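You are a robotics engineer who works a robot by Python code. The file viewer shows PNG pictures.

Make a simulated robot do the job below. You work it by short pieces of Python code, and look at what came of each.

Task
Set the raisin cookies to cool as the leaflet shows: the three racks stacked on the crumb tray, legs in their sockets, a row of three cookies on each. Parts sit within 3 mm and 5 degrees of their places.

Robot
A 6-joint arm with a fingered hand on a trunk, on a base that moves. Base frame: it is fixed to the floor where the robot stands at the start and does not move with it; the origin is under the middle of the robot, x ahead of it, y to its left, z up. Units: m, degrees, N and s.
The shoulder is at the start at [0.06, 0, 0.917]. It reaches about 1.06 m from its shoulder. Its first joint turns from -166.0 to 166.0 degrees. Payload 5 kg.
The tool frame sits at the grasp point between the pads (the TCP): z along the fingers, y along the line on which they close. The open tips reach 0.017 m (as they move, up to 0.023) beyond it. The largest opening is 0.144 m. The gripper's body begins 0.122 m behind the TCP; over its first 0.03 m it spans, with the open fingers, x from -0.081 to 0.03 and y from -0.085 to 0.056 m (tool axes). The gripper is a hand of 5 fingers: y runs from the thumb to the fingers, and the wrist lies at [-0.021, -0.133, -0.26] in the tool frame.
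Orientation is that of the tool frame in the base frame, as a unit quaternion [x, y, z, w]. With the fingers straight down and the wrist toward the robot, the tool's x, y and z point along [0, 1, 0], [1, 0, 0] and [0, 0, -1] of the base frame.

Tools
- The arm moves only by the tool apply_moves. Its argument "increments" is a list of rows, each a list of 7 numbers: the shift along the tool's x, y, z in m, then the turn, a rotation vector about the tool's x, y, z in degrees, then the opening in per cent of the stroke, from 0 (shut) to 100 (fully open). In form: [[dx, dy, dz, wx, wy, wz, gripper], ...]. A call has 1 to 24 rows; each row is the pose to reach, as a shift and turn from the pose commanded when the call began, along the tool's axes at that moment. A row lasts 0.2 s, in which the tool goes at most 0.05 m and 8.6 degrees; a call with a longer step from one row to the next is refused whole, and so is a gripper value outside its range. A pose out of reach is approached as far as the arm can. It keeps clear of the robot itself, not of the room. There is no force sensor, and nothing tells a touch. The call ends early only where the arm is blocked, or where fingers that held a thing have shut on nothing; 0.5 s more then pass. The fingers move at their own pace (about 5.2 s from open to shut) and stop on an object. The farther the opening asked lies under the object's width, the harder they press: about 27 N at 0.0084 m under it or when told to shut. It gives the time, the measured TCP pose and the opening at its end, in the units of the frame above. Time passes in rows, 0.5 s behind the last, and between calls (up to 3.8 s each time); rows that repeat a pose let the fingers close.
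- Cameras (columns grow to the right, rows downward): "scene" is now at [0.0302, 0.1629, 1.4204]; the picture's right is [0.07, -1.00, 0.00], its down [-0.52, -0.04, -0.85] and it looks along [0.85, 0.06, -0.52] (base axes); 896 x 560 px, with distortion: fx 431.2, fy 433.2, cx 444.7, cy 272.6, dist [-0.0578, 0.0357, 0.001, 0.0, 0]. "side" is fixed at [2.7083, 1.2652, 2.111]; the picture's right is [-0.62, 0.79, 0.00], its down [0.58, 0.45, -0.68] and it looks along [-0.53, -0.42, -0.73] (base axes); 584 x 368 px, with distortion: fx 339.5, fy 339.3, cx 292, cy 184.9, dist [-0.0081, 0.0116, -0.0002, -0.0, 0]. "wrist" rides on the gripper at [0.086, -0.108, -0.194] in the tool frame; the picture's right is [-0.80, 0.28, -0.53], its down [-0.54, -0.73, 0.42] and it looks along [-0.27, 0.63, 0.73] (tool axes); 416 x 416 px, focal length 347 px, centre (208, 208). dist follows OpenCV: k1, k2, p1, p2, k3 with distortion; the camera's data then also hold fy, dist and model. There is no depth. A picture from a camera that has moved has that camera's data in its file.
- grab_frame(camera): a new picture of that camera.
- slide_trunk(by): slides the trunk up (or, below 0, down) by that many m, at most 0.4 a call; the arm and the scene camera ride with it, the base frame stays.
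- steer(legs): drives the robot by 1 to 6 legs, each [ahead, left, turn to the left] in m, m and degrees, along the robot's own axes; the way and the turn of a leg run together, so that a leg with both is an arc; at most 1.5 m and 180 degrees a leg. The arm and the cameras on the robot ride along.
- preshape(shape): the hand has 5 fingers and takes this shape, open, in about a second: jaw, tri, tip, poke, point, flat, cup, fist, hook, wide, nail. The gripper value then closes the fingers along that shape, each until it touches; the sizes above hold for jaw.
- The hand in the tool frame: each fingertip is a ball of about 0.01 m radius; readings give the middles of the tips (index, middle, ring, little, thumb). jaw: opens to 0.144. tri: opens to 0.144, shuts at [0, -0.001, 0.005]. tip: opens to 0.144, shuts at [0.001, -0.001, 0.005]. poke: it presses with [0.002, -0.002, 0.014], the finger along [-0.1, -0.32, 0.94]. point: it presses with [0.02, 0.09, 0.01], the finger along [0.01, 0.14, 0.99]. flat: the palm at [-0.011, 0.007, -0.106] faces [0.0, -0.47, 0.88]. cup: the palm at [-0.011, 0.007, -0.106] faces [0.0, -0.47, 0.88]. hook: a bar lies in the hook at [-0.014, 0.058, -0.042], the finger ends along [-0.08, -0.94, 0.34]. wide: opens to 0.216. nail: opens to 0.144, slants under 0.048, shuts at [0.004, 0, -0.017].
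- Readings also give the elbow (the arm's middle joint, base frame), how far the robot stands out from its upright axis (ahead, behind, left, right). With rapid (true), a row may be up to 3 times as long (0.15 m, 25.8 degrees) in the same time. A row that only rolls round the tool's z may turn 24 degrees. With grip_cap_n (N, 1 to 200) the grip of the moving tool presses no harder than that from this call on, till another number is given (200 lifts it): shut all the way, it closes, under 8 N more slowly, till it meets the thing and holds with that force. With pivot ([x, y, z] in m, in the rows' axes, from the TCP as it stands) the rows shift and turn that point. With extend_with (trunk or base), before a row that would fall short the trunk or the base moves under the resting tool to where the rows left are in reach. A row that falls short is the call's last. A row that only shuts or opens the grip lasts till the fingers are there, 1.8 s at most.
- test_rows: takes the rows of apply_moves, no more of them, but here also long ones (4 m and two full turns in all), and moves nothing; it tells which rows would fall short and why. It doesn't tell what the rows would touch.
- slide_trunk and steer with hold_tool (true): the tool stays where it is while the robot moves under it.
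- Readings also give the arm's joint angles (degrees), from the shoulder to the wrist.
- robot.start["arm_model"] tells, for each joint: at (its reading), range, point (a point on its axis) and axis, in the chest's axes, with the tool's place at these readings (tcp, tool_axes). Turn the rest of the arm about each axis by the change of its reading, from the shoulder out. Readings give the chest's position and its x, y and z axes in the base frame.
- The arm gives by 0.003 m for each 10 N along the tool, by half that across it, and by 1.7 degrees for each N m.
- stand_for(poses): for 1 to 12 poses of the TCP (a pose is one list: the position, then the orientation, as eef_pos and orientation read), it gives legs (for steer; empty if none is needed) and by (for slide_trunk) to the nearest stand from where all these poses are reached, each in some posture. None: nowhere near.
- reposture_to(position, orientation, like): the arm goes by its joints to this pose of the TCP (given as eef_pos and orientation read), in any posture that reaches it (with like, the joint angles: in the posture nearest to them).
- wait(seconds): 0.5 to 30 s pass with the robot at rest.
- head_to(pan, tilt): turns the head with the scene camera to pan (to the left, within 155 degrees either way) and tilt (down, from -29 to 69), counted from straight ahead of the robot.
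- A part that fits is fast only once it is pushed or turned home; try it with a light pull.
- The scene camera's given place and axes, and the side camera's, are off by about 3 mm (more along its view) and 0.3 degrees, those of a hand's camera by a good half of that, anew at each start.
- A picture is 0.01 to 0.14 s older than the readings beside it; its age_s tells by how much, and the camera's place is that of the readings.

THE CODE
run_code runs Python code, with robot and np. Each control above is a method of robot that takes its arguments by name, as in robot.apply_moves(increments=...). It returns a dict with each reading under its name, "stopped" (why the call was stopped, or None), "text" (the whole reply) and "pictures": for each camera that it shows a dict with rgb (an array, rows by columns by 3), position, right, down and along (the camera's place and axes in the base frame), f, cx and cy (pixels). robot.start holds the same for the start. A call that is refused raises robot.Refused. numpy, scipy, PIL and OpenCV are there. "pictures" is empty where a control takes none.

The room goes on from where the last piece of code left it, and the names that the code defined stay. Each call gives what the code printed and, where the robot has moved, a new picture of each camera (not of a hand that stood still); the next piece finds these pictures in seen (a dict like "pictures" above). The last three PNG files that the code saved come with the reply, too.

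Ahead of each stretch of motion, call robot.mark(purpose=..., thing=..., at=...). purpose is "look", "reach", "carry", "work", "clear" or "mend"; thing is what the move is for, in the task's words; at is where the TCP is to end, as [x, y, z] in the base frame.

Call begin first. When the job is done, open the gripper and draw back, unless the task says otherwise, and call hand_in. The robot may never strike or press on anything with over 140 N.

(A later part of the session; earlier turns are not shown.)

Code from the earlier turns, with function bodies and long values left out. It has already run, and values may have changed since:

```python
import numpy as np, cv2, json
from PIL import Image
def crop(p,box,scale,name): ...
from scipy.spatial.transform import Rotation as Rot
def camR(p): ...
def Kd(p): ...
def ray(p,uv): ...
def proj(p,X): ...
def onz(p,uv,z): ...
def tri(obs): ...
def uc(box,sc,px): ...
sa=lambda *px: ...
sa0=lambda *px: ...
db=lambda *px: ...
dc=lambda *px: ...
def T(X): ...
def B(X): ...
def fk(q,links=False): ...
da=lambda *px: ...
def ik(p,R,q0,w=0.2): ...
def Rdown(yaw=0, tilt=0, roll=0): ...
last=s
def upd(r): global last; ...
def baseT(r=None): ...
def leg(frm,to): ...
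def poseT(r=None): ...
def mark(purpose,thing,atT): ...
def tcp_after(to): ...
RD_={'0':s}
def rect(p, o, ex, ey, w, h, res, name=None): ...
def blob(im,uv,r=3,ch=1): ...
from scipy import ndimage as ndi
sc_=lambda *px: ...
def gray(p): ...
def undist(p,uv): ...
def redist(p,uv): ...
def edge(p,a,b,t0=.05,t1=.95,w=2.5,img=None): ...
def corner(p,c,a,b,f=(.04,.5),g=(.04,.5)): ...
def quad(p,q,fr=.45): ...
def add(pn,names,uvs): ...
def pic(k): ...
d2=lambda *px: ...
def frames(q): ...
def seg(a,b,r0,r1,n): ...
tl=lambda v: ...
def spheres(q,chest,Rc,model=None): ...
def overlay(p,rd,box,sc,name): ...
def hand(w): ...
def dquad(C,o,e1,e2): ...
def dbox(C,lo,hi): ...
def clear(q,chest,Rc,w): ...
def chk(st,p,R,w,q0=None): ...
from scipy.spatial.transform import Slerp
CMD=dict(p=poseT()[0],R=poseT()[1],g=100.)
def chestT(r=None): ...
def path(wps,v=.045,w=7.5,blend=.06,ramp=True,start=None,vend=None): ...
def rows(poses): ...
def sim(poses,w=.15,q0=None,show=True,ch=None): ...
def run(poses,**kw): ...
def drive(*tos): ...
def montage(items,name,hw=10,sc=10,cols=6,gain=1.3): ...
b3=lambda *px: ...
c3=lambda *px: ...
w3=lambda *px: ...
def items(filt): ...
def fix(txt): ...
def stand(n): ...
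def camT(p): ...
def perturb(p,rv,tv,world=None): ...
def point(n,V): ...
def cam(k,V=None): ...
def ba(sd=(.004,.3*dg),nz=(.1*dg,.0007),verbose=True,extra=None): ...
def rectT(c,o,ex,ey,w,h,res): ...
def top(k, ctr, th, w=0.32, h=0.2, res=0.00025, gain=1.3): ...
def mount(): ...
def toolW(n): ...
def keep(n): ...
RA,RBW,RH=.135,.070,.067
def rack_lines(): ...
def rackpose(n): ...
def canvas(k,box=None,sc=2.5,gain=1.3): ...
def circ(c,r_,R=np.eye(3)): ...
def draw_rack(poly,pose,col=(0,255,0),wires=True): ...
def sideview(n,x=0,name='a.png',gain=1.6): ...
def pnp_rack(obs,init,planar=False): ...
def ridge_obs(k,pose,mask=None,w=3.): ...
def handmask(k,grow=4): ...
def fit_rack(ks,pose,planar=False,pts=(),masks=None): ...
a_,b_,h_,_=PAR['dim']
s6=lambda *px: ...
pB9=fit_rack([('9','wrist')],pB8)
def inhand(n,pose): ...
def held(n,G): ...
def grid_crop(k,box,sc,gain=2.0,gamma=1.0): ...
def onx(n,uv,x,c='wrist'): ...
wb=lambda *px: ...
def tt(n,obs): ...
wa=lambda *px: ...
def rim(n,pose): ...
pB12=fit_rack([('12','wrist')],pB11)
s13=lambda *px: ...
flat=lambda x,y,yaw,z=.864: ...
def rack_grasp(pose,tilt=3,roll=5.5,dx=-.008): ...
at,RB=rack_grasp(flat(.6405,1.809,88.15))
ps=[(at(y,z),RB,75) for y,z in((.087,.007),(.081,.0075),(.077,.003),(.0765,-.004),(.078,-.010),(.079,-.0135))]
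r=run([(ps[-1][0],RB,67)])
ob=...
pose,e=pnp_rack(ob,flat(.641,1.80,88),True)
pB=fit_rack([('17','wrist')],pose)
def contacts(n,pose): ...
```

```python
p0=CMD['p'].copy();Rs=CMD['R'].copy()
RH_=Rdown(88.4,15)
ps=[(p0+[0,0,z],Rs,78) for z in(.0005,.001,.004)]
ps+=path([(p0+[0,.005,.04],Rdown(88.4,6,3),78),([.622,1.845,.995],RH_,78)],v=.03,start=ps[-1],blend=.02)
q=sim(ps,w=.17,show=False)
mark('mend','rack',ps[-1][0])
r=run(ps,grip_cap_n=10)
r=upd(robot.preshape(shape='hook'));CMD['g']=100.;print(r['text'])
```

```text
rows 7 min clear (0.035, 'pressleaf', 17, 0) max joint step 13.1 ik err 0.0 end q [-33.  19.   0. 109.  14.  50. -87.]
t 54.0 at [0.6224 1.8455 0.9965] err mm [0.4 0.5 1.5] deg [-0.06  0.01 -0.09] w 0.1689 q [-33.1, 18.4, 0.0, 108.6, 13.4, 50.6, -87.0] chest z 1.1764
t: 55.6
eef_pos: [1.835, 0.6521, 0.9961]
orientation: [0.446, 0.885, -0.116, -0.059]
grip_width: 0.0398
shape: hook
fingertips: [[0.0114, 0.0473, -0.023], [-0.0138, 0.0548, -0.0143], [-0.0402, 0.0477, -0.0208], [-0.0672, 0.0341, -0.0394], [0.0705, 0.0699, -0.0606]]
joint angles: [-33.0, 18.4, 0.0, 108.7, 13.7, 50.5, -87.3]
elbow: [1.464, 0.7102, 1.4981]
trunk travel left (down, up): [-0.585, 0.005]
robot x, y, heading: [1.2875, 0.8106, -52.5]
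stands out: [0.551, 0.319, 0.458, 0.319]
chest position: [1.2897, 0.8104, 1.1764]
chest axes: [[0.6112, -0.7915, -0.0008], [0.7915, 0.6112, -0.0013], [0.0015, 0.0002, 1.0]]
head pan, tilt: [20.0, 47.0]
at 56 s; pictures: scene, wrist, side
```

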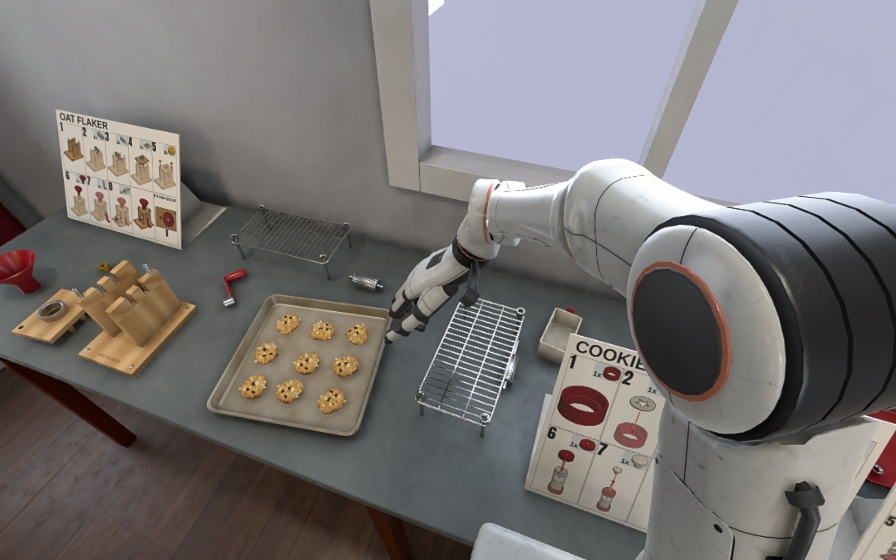

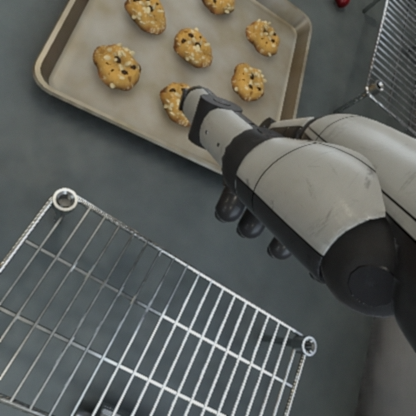

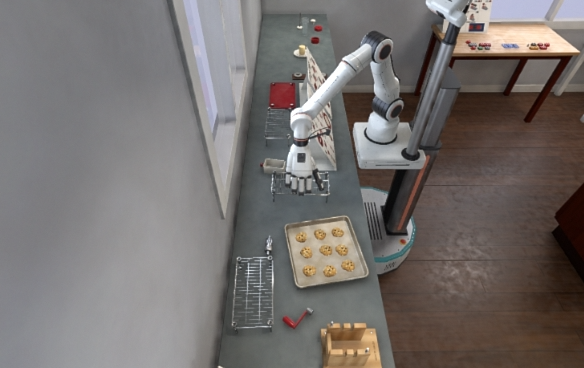

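```python
keep('18');pB=fit_rack([('18','wrist')],pB,masks={('18','wrist'):np.ones((416,416),bool)});_=fit_rack([('18','scene')],pB)
RB=Rdown(88.35,-1.5,3)
c=np.array([*pB[0][:2],.931]);gB=c-Rdown(88.35)@[-.008,0,0]
mark('mend','rack',gB+[0,0,.025])
r=upd(robot.preshape(shape='jaw'));CMD['g']=100.
ps=path([(gB+[0,0,.025],RB,90)],v=.025,w=5);ps=[(p,R,90) for p,R,g in ps]
q=sim(ps,w=.14,show=False)
r=run(ps,grip_cap_n=25);print(r['fingertips'])
```

```text
18 tool [0.6228 1.845  0.9973] off cmd mm [0.8 0.  2.3] deg [ 0.05  0.05 -0.07]
fit [('18', 'wrist')] n [400] med 0.1 feet ctr [0.6408 1.7964 0.8652] rpy [-0.1073  0.1091 88.5384]
fit [('18', 'scene')] n [448] med 0.07 feet ctr [0.6393 1.7982 0.8612] rpy [-0.324  -0.0361 88.5802]
rows 5 min clear (0.03, 'pressleaf', 26, 4) max joint step 10.7 ik err 0.0 end q [ -18.   21.    0.  117.   43.   54. -127.]
t 58.4 at [0.6339 1.7978 0.9578] err mm [1.1 1.1 1.8] deg [ 0.02 -0.18 -0.08] w 0.1307 q [-18.1, 20.8, 0.0, 117.3, 42.5, 53.7, -126.5] chest z 1.1764
[[0.008, 0.0757, 0.0064], [-0.0161, 0.0752, 0.0061], [-0.0397, 0.0759, -0.0005], [-0.0606, 0.0754, -0.0236], [-0.0002, -0.077, 0.0043]]
at 58 s; pictures: scene, wrist, side
```

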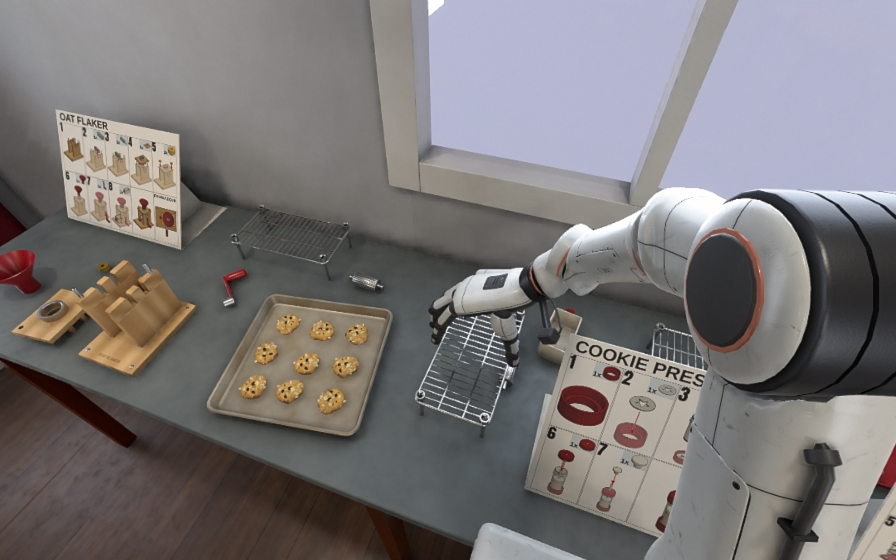

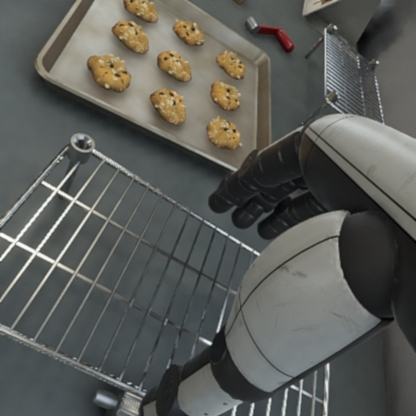

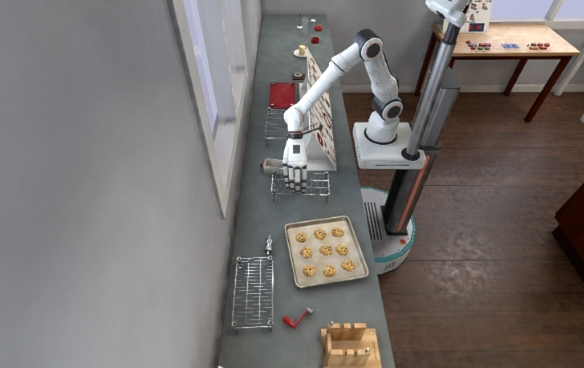

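```python
keep('19');pB19=fit_rack([('19','wrist')],pB);G=rim('19',pB19);contacts('19',pB19)
Image.fromarray(np.vstack([np.hstack([grid_crop((n,'wrist'),box,5,1.6,.7) for n in ('2','19')]) for box in((195,115,325,245),(130,300,260,416))])).save('a.png')
Image.fromarray(grid_crop(('19','scene'),(420,260,570,400),7,1.3,.7)).save('b.png')
```

```text
19 tool [0.6351 1.7966 0.9583] off cmd mm [ 2.3 -0.1  2.3] deg [ 0.13 -0.19 -0.11]
fit [('19', 'wrist')] n [287] med 0.11 feet ctr [0.6409 1.7956 0.8638] rpy [ 0.2663 -0.2041 88.4839]
rim in tool: near [-0.0077 -0.0718  0.0253] far [-0.0072  0.0682  0.0289]
index [  1.1   7.6 -23.1] | middle [  1.    7.  -22.3] | ring [  1.3   7.6 -27.9] | little [  2.2   7.  -50. ] | thumb [  0.9  -5.2 -21.3] |
at 58 s; pictures: a.png, b.png
```

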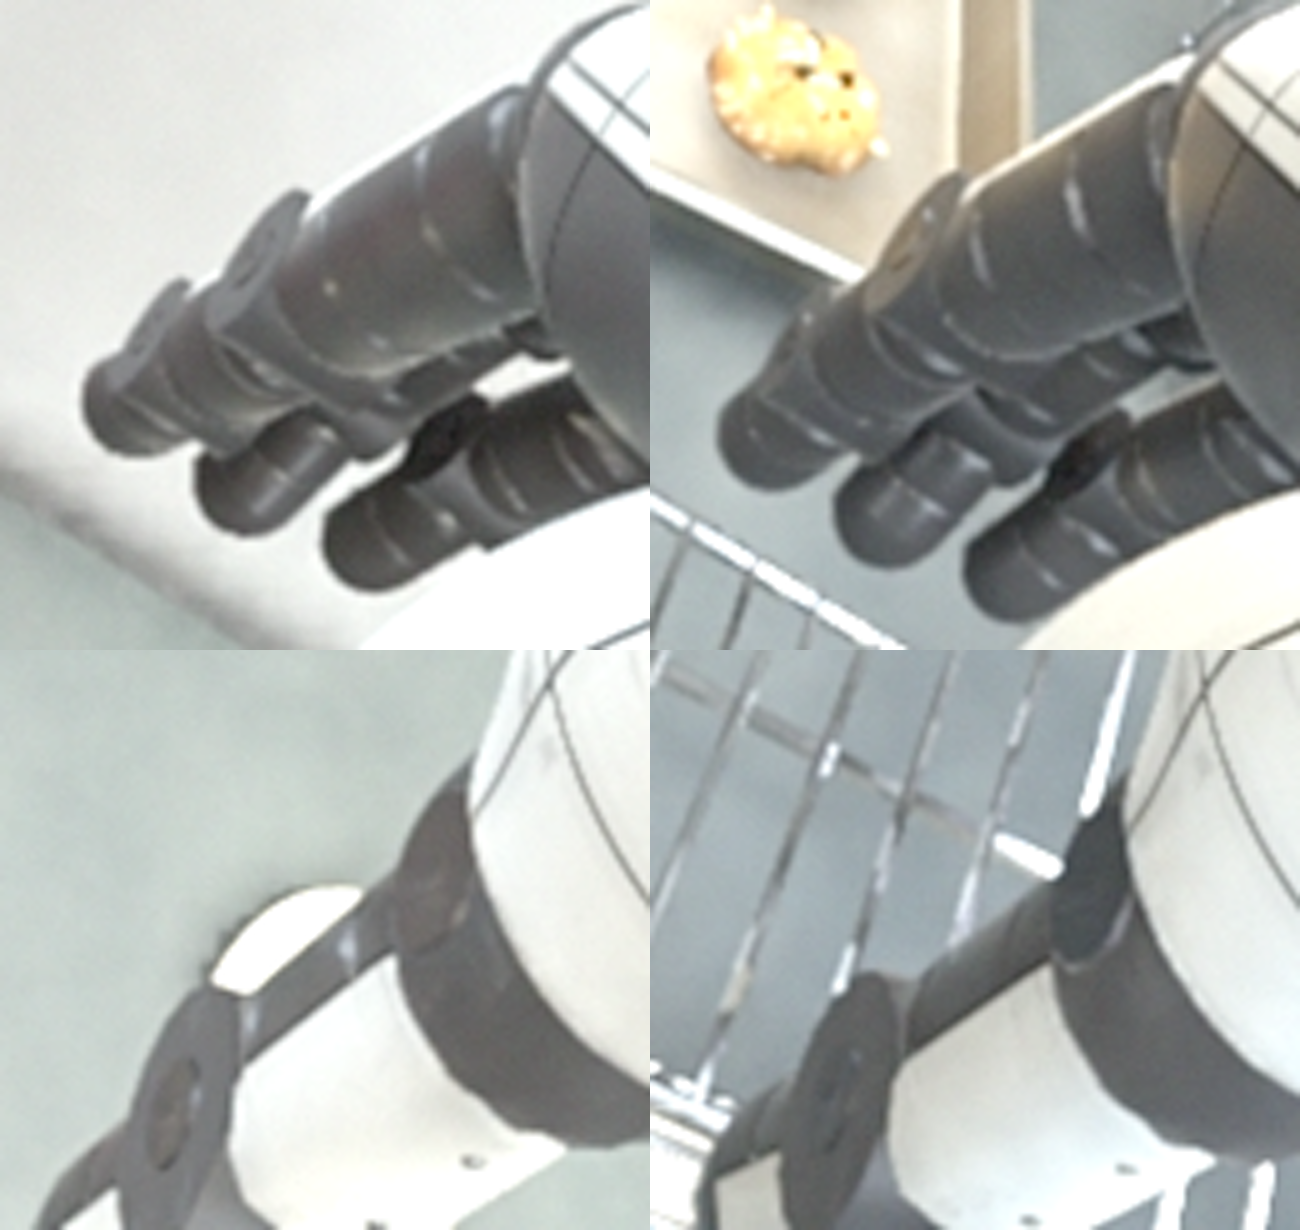

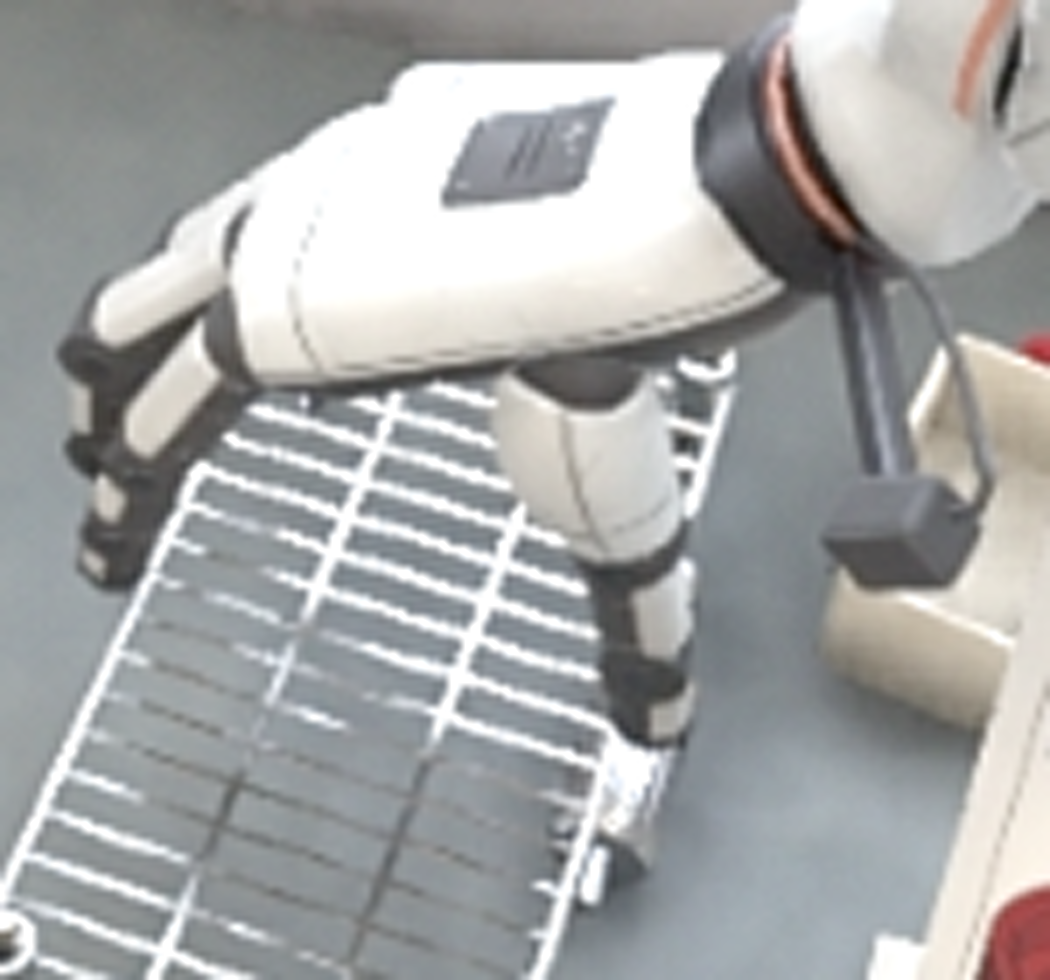

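```python
def splay(n,ip,dip=None):
    a=onx(n,ip,.0112);t=np.array(RD_[n]['fingertips'][4]);d=t-a;print(n,'thumb IP',a,'tip',t,'splay',round(np.degrees(np.arctan2(-d[1],d[2])),1))
    if dip is not None:
        a=onx(n,dip,.018);t=np.array(RD_[n]['fingertips'][0]);d=t-a;print(n,'index DIP',a,'tip',t,'splay',round(np.degrees(np.arctan2(d[1],d[2])),1))
splay('2',wb(173,463),wa(153,325));splay('19',wb(839-650,1097-650),wa(793-650,335))
```

```text
2 thumb IP [ 0.0112 -0.0763 -0.0239] tip [ 0.0005 -0.083   0.003 ] splay 13.9
2 index DIP [ 0.018   0.0754 -0.0175] tip [0.0088 0.0815 0.005 ] splay 15.1
19 thumb IP [ 0.0112 -0.0749 -0.0269] tip [-0.0002 -0.077   0.0043] splay 3.9
19 index DIP [ 0.018   0.0742 -0.016 ] tip [0.008  0.0757 0.0064] splay 3.8
at 58 s; pictures: none, as the robot has not moved
```

```python
p0=CMD['p'].copy()
gB=p0-[0,0,.0315]
mark('reach','rack',gB)
r=run([(p0-[0,0,z],RB,90) for z in(.007,.013,.018,.023,.028,.0315)],grip_cap_n=6);print(r['fingertips'])
```

```text
t 60.0 at [0.6345 1.8    0.9349] err mm [ 1.7  3.3 10.4] deg [ 2.68 -0.7  -0.11] w 0.129 q [-17.2, 23.9, 0.0, 118.3, 49.2, 53.0, -134.4] chest z 1.1758
[[0.0095, 0.078, 0.0051], [-0.015, 0.0798, 0.0041], [-0.0397, 0.0759, -0.0005], [-0.0606, 0.0754, -0.0236], [0.0001, -0.0749, 0.0042]]
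at 60 s; pictures: scene, wrist, side
```

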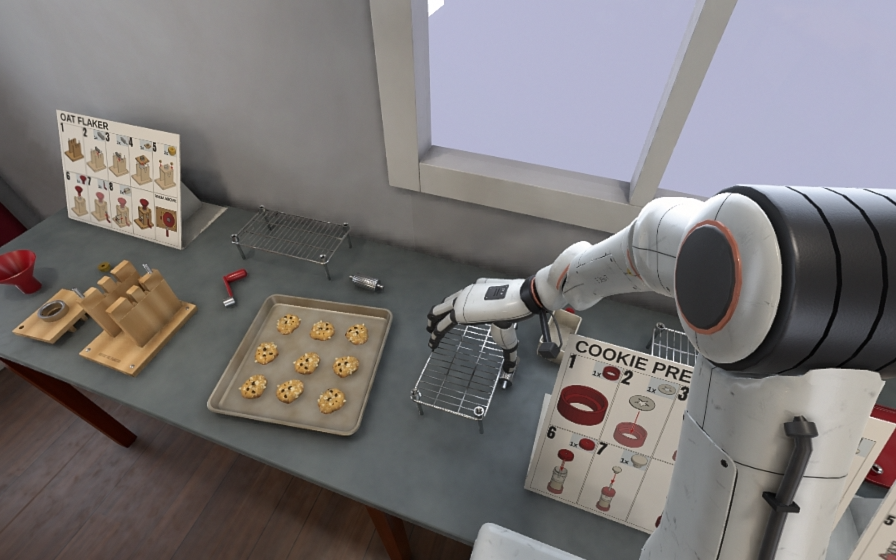

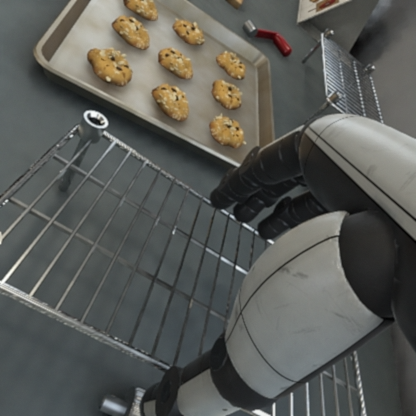

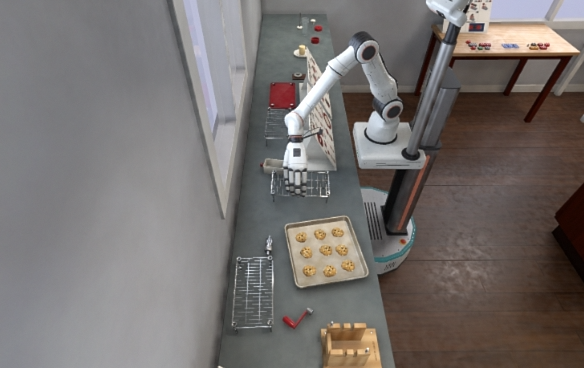

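```python
keep('20');pB20=fit_rack([('20','wrist')],pB19);_=fit_rack([('20','scene')],pB20);G=rim('20',pB20);contacts('20',pB20)
Image.fromarray(np.vstack([np.hstack([grid_crop((n,'wrist'),box,5,1.6,.7) for n in ('19','20')]) for box in((195,115,325,245),(130,300,260,416))])).save('a.png')
```

```text
20 tool [0.6338 1.7987 0.9354] off cmd mm [ 1.   2.  10.9] deg [ 2.82 -0.76 -0.03]
fit [('20', 'wrist')] n [250] med 0.15 feet ctr [0.6404 1.7946 0.872 ] rpy [-0.2105  7.0812 88.5223]
fit [('20', 'scene')] n [220] med 0.11 feet ctr [0.6388 1.7987 0.8698] rpy [-0.1691  7.1983 88.4615]
rim in tool: near [-0.006  -0.064  -0.0169] far [-0.0067  0.0732  0.0108]
index [ 0.3  4.9 -6.4] | middle [ 0.3  6.6 -6.3] | ring [ 0.4  2.6 -9.9] | little [  1.4   2.  -32. ] | thumb [ -1.  -10.8  20.8] |
at 60 s; pictures: a.png
```

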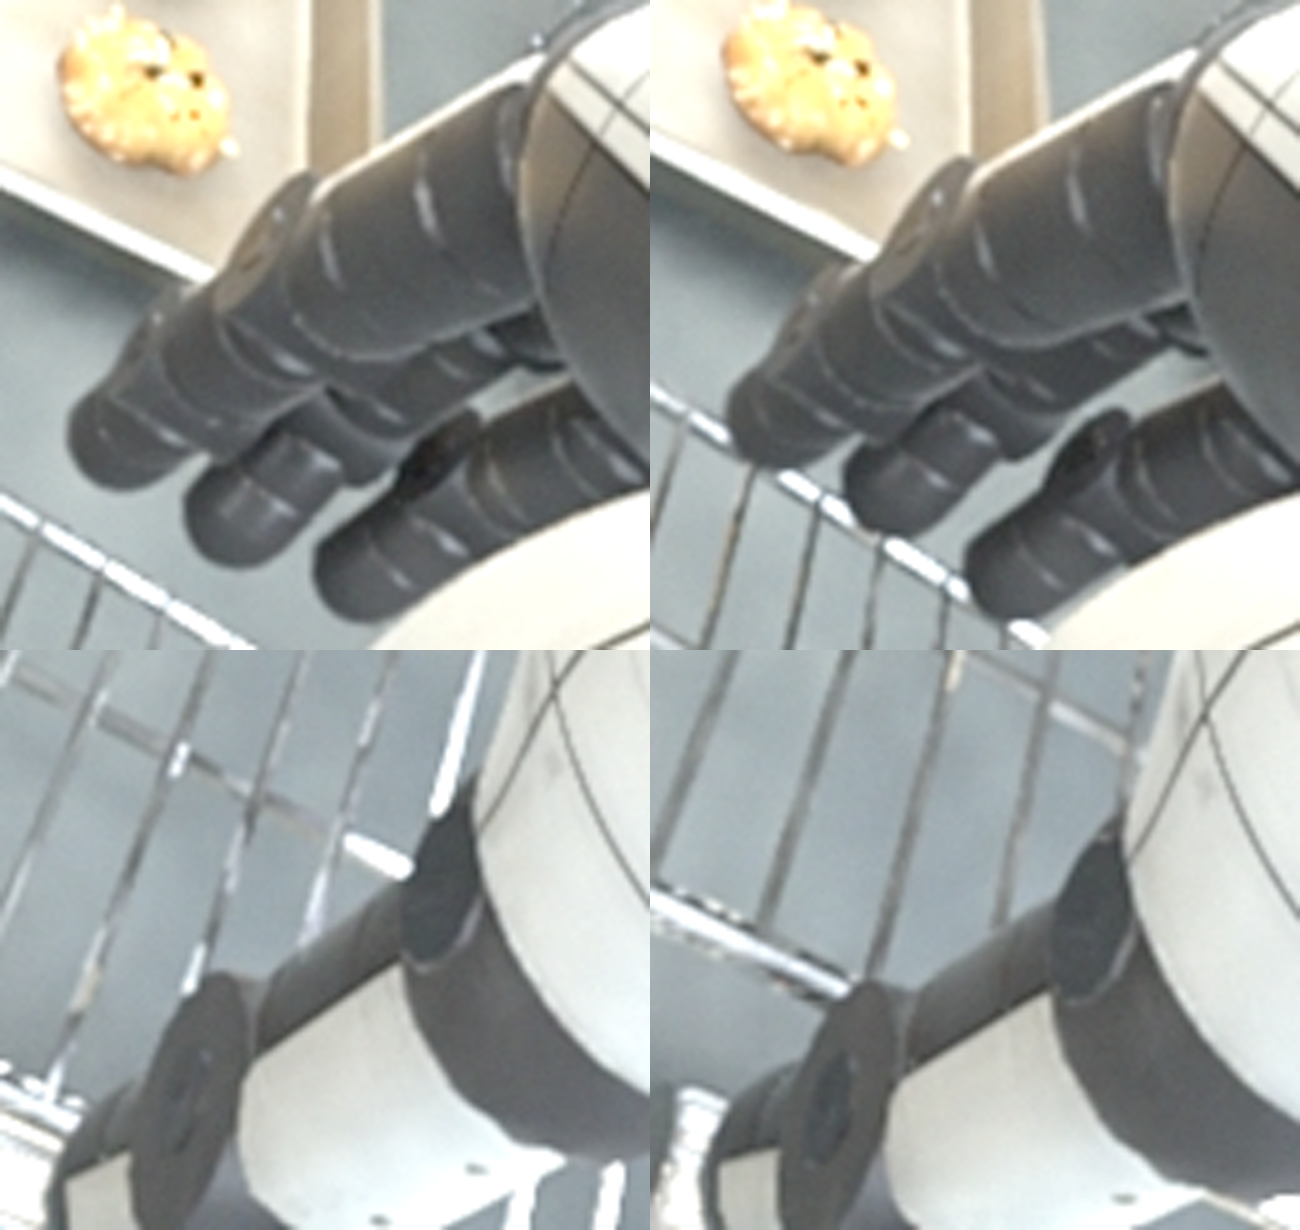

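```python
mark('mend','rack',gB+[0,0,.017])
r=run([(gB+[0,0,z],RB,g) for z,g in((.005,90),(.010,90),(.014,95.5),(.017,95.5))]);print(r['fingertips'])
```

```text
t 61.4 at [0.6323 1.7965 0.9435] err mm [-0.6 -0.2  2. ] deg [ 0.08 -0.03  0.02] w 0.1352 q [-18.2, 22.4, 0.0, 117.8, 44.9, 52.4, -128.7] chest z 1.1754
[[0.0088, 0.0795, 0.0053], [-0.0155, 0.0788, 0.0055], [-0.0381, 0.0785, 0.0001], [-0.0613, 0.0764, -0.0247], [0.0002, -0.0811, 0.0032]]
at 61 s; pictures: scene, wrist, side
```

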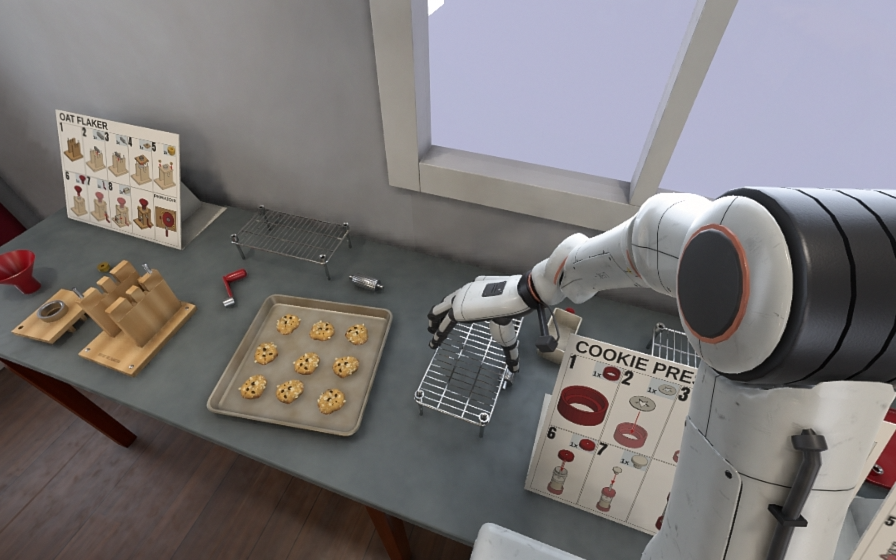

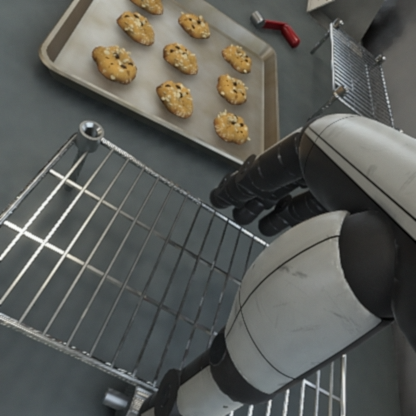

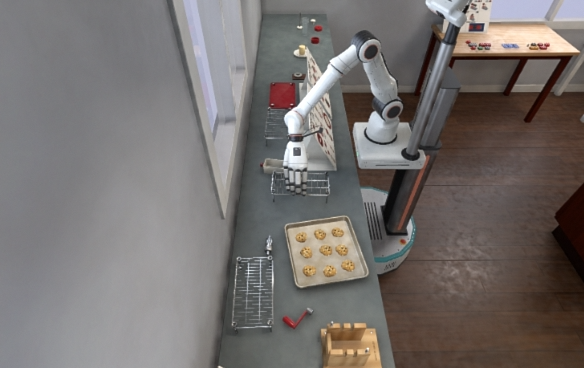

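```python
keep('21')
def track(n,pose,search=True):
    k=(n,'scene');m=handmask(k);best=None
    g=gray(pic(k));hp=g-ndi.median_filter(g,7);Ls=[l for l in rack_lines()];X=np.vstack([np.linspace(u,v,40 if t!='x' else 10) for u,v,t in Ls]);c=cam(k)
    for dx in np.arange(-.008,.0081,.002):
        for dy in np.arange(-.02,.0201,.002):
            for th in(-2,-1,0,1,2):
                ps_=(pose[0]+[dx,dy,-.0025],Rot.from_euler('z',th,degrees=True).as_matrix()@pose[1]);uv=proj(c,ps_[0]+X@ps_[1].T)
                sc=ndi.map_coordinates(hp*m,[uv[:,1],uv[:,0]],order=1).mean()
                if best is None or sc>best[0]: best=(sc,ps_)
    ps_=fit_rack([k],best[1]);return fit_rack([(n,'wrist')],(ps_[0]+[.0015,-.0025,.002],ps_[1]))
pB21=track('21',pB19);G=rim('21',pB21);contacts('21',pB21)
def fingers(a,b): Image.fromarray(np.vstack([np.hstack([grid_crop((n,'wrist'),box,5,1.6,.7) for n in (a,b)]) for box in((195,115,325,245),(130,300,260,416))])).save('a.png')
fingers('19','21')
```

```text
21 tool [0.6327 1.7971 0.9427] off cmd mm [-0.2  0.5  1.2] deg [ 0.2  -0.12  0.01]
fit [('21', 'scene')] n [245] med 0.09 feet ctr [0.639  1.7998 0.8618] rpy [-0.2837 -0.2062 88.5614]
fit [('21', 'wrist')] n [271] med 0.11 feet ctr [0.6404 1.7975 0.8636] rpy [ 0.5412 -0.3175 88.6059]
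rim in tool: near [-0.0091 -0.0701  0.01  ] far [-0.0087  0.0699  0.0134]
index [ 0.4  9.7 -8.8] | middle [ 0.3  8.9 -7.6] | ring [  0.5   8.5 -12.1] | little [  1.5   6.3 -35.9] | thumb [  0.2 -11.   -7.2] |
at 61 s; pictures: a.png
```

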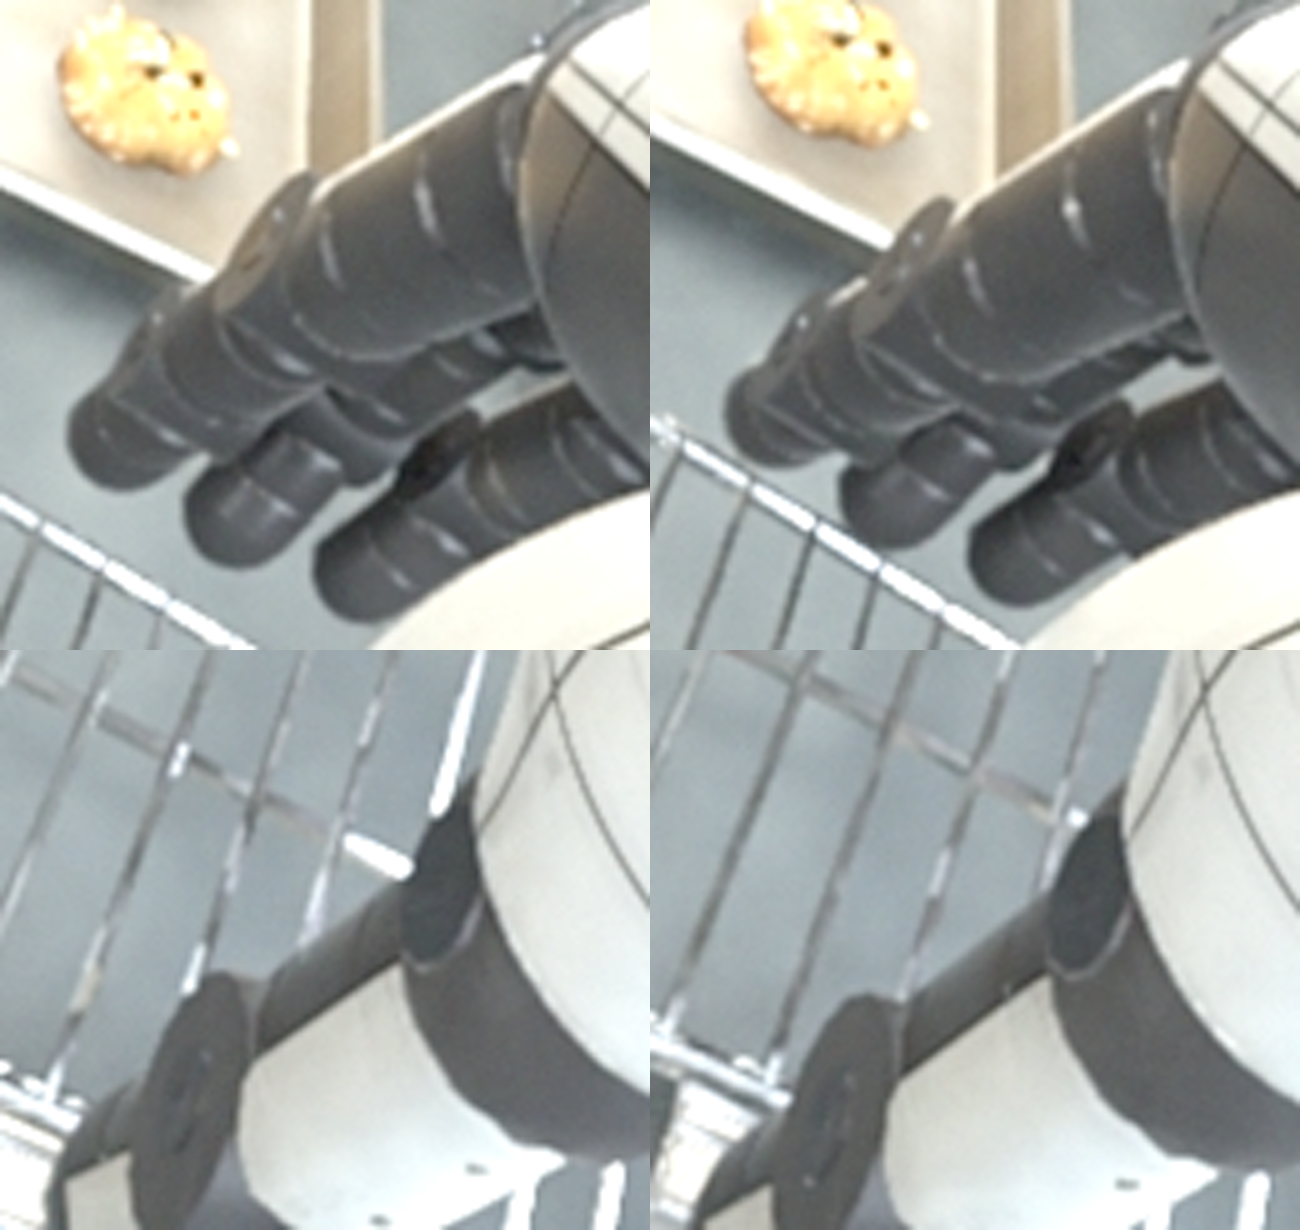

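```python
splay('21',wb(835-650,1122-650),wa(790-650,340));splay('20',wb(836-650,1110-650),wa(803-650,312))
for n in ('2','9','12','15','17','19','20','21'):
    print(n,RD_[n]['fingertips'][4])
Image.fromarray(np.vstack([np.hstack([grid_crop((n,'wrist'),(130,320,240,416),4,1.8,.7) for n in ns]) for ns in(('2','12','15'),('19','20','21'))])).save('a.png')
```

```text
21 thumb IP [ 0.0112 -0.0772 -0.0279] tip [ 0.0002 -0.0811  0.0032] splay 7.1
21 index DIP [ 0.018   0.0734 -0.0155] tip [0.0088 0.0795 0.0053] splay 16.3
20 thumb IP [ 0.0112 -0.0761 -0.0272] tip [ 0.0001 -0.0749  0.0042] splay -2.2
20 index DIP [ 0.018   0.0791 -0.0164] tip [0.0095 0.078  0.0051] splay -3.0
2 [0.0005, -0.083, 0.003]
9 [-0.0006, -0.0822, 0.0033]
12 [0.0004, -0.084, 0.0024]
15 [-0.0009, -0.0825, 0.002]
17 [0.0001, -0.0827, 0.0026]
19 [-0.0002, -0.077, 0.0043]
20 [0.0001, -0.0749, 0.0042]
21 [0.0002, -0.0811, 0.0032]
at 61 s; pictures: a.png
```

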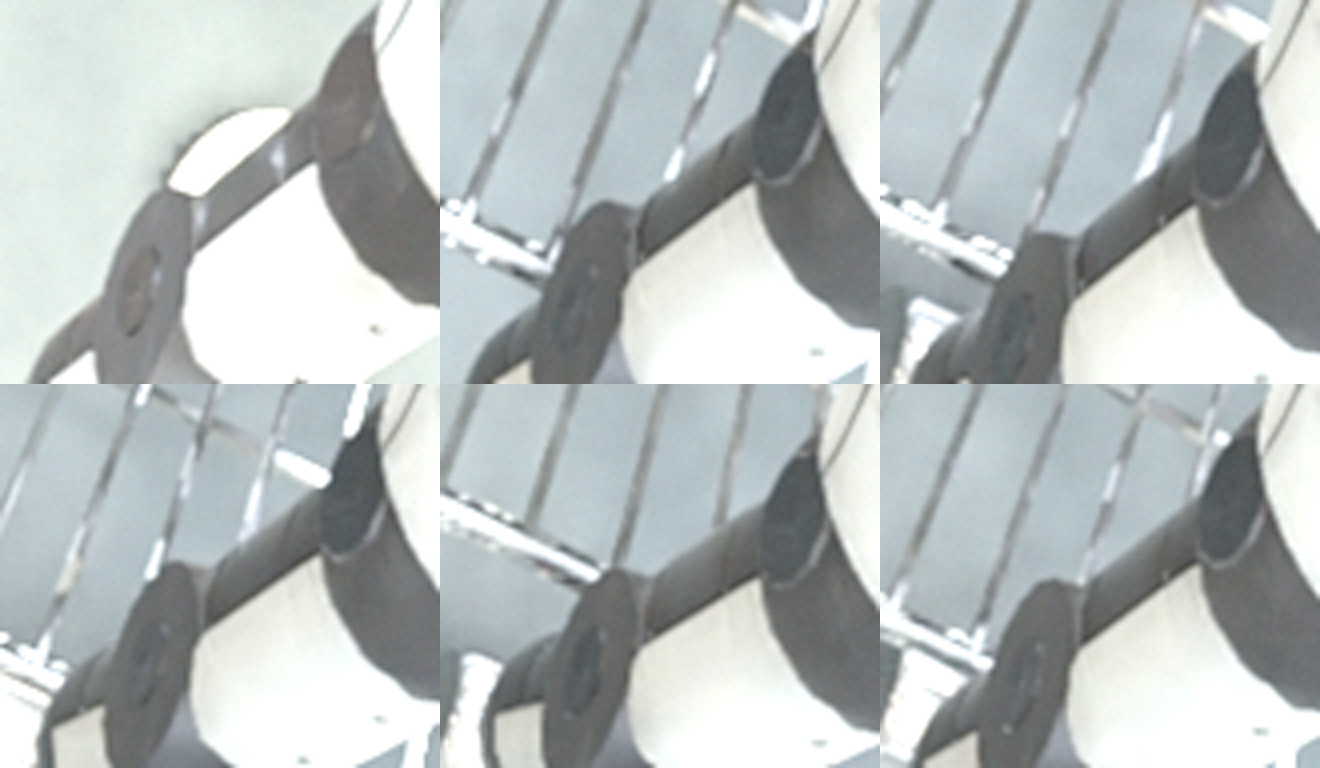

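```python
p0=CMD['p'].copy();R1=Rdown(88.5,-3,3);sl=Slerp([0,1],Rot.from_matrix([CMD['R'],R1]))
ps=[(p0+[0,y,-z],sl(z/.019).as_matrix(),95.5) for y,z in((.0015,.002),(.002,.006),(.002,.011),(.002,.016),(.002,.019))]
gB,RB=ps[-1][0],R1
mark('reach','rack',gB)
r=run(ps);print(r['fingertips'])
if r['eef_pos'][2]-gB[2]<.004:
    r=run([(gB,RB,80)]*2,grip_cap_n=14);print(r['fingertips'])
```

```text
t 62.9 at [0.6332 1.7996 0.9256] err mm [0.4 0.9 3.1] deg [ 0.12 -0.02 -0.17] w 0.1351 q [-17.7, 24.8, 0.0, 118.0, 48.6, 52.1, -133.2] chest z 1.1755
[[0.0086, 0.0819, 0.0039], [-0.0155, 0.0807, 0.0049], [-0.0383, 0.0815, -0.0001], [-0.0613, 0.0764, -0.0247], [-0.0004, -0.0831, 0.0019]]
t 63.6 at [0.633  1.7968 0.9266] err mm [ 0.2 -1.9  4.1] deg [ 0.07  0.08 -0.16] w 0.1376 q [-17.6, 24.7, 0.0, 118.0, 48.4, 52.2, -133.0] chest z 1.1755
[[0.0091, 0.083, 0.004], [-0.0155, 0.0807, 0.0049], [-0.0392, 0.0818, -0.0005], [-0.0601, 0.0714, -0.0228], [0.0006, -0.0828, 0.0036]]
at 64 s; pictures: scene, wrist, side
```

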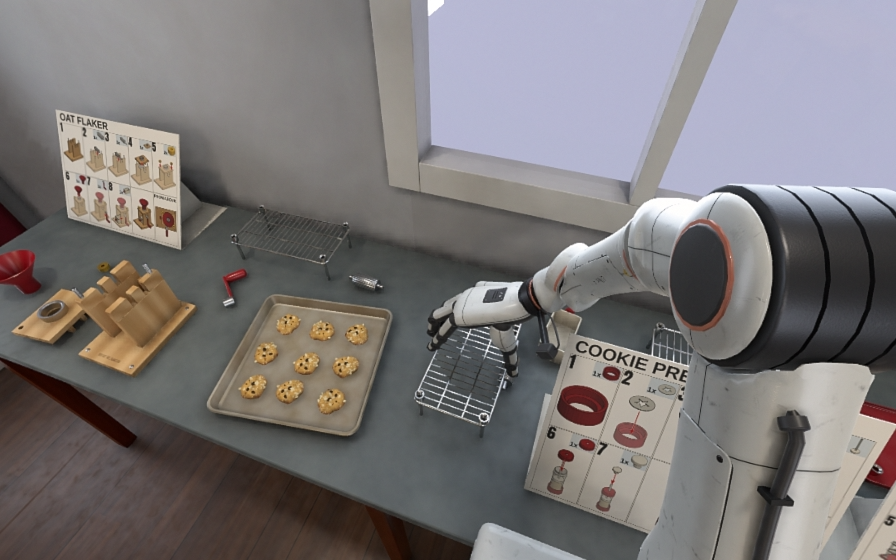

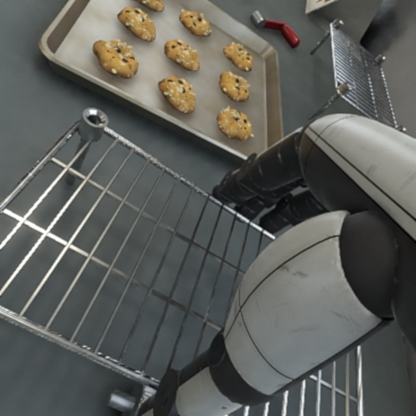

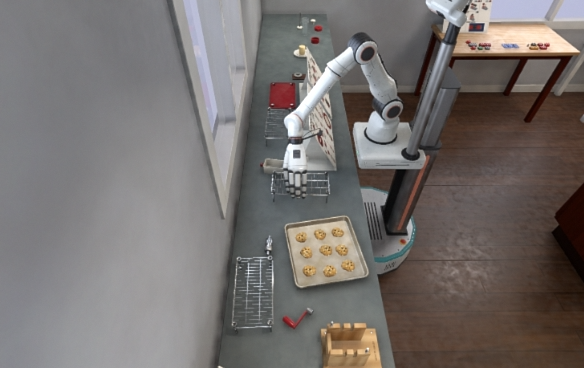

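```python
keep('22');pB22=track('22',pB21);G=rim('22',pB22);contacts('22',pB22);fingers('12','22')
```

```text
22 tool [0.6334 1.7977 0.9273] off cmd mm [ 0.6 -1.   4.8] deg [ 0.02  0.05 -0.21]
fit [('22', 'scene')] n [222] med 0.09 feet ctr [0.6382 1.7991 0.8624] rpy [-0.1612 -0.1317 88.5174]
fit [('22', 'wrist')] n [260] med 0.13 feet ctr [0.6406 1.7965 0.8638] rpy [ 0.3581 -0.1672 88.4691]
rim in tool: near [-0.0075 -0.0709 -0.0075] far [-0.0074  0.0689 -0.0006]
index [-0.1 14.1  3.8] | middle [-0.2 11.7  5.8] | ring [-0.  12.8  1.5] | little [  0.9   2.3 -19.7] | thumb [ -0.5 -11.9  10.7] |
at 64 s; pictures: a.png
```

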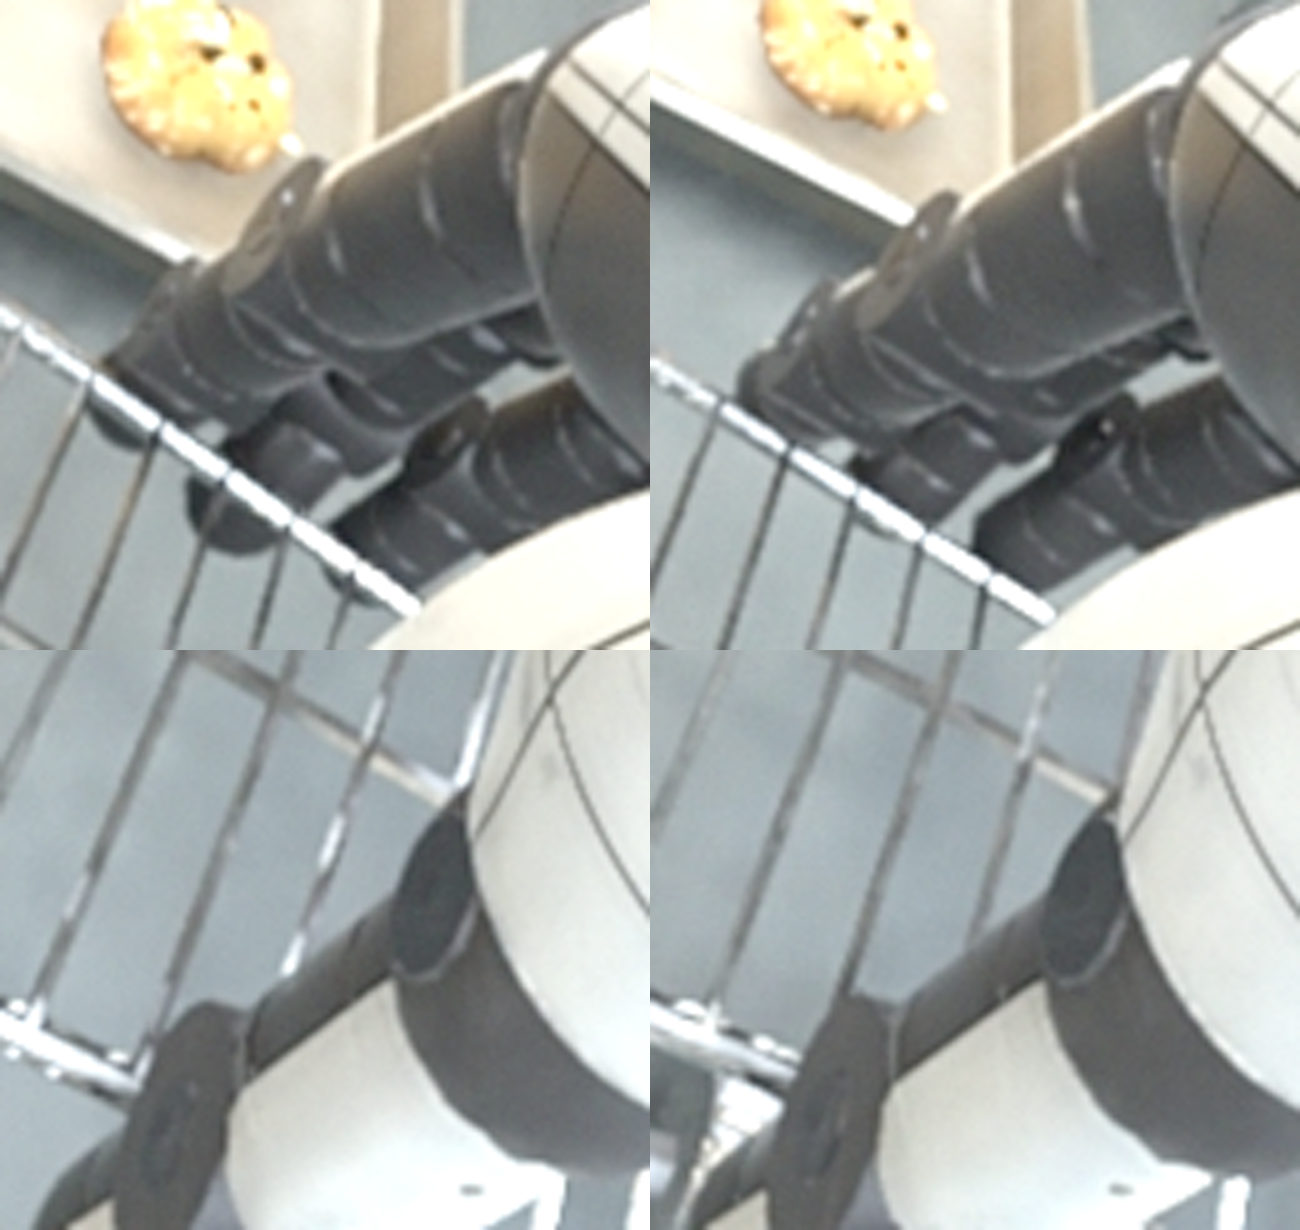

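```python
mark('carry','rack',[.741,.951,.935])
r=run([(gB+[0,0,z],RB,80) for z in(.003,.007)]);print(r['fingertips'])
```

```text
t 64.4 at [0.6319 1.7987 0.9294] err mm [-0.9  0.  -0.1] deg [-0.09  0.14 -0.26] w 0.1374 q [-17.7, 24.4, 0.0, 117.9, 47.8, 52.4, -132.3] chest z 1.1753
[[0.009, 0.0825, 0.0039], [-0.0161, 0.0812, 0.0056], [-0.0392, 0.0818, -0.0005], [-0.0601, 0.0714, -0.0228], [0.0006, -0.0828, 0.0036]]
at 64 s; pictures: scene, wrist, side
```

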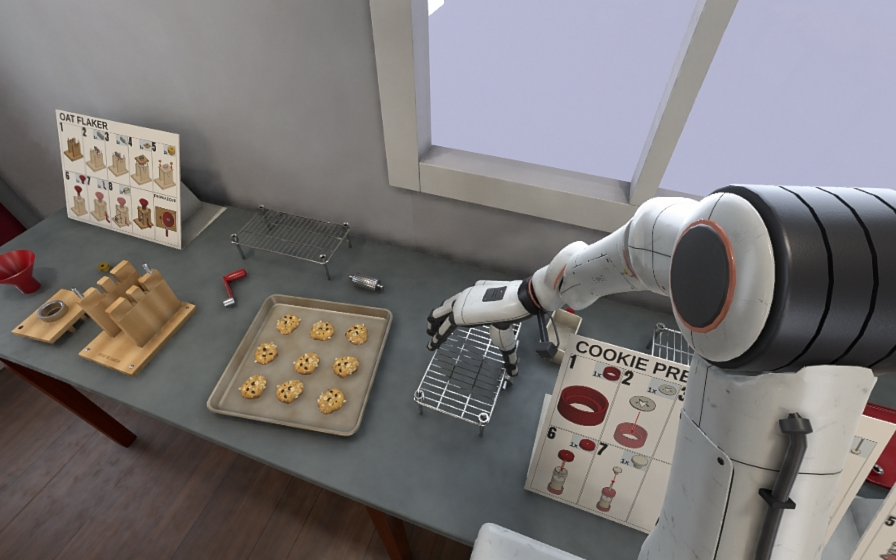

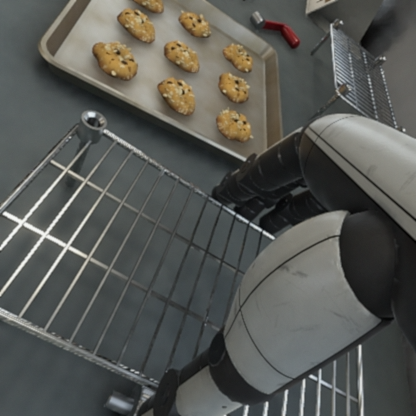

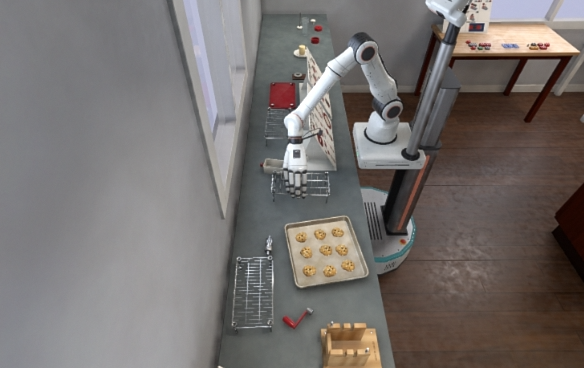

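```python
keep('23');pB23=track('23',pB22);G=rim('23',pB23);contacts('23',pB23);fingers('22','23')
```

```text
23 tool [0.6318 1.7984 0.9293] off cmd mm [-1.1 -0.2 -0.2] deg [-0.02  0.12 -0.22]
fit [('23', 'scene')] n [244] med 0.07 feet ctr [0.6389 1.8    0.8634] rpy [-0.7684 -0.1075 88.5374]
fit [('23', 'wrist')] n [256] med 0.09 feet ctr [0.6395 1.7968 0.8649] rpy [-0.1384 -0.1127 88.4212]
rim in tool: near [-0.0074 -0.0713 -0.0066] far [-0.0075  0.0685  0.0004]
index [-0.1 14.   2.6] | middle [-0.3 12.7  5.7] | ring [-0.  13.2  0.9] | little [  1.2   2.8 -20.1] | thumb [ -0.6 -11.4   9.8] |
at 64 s; pictures: a.png
```

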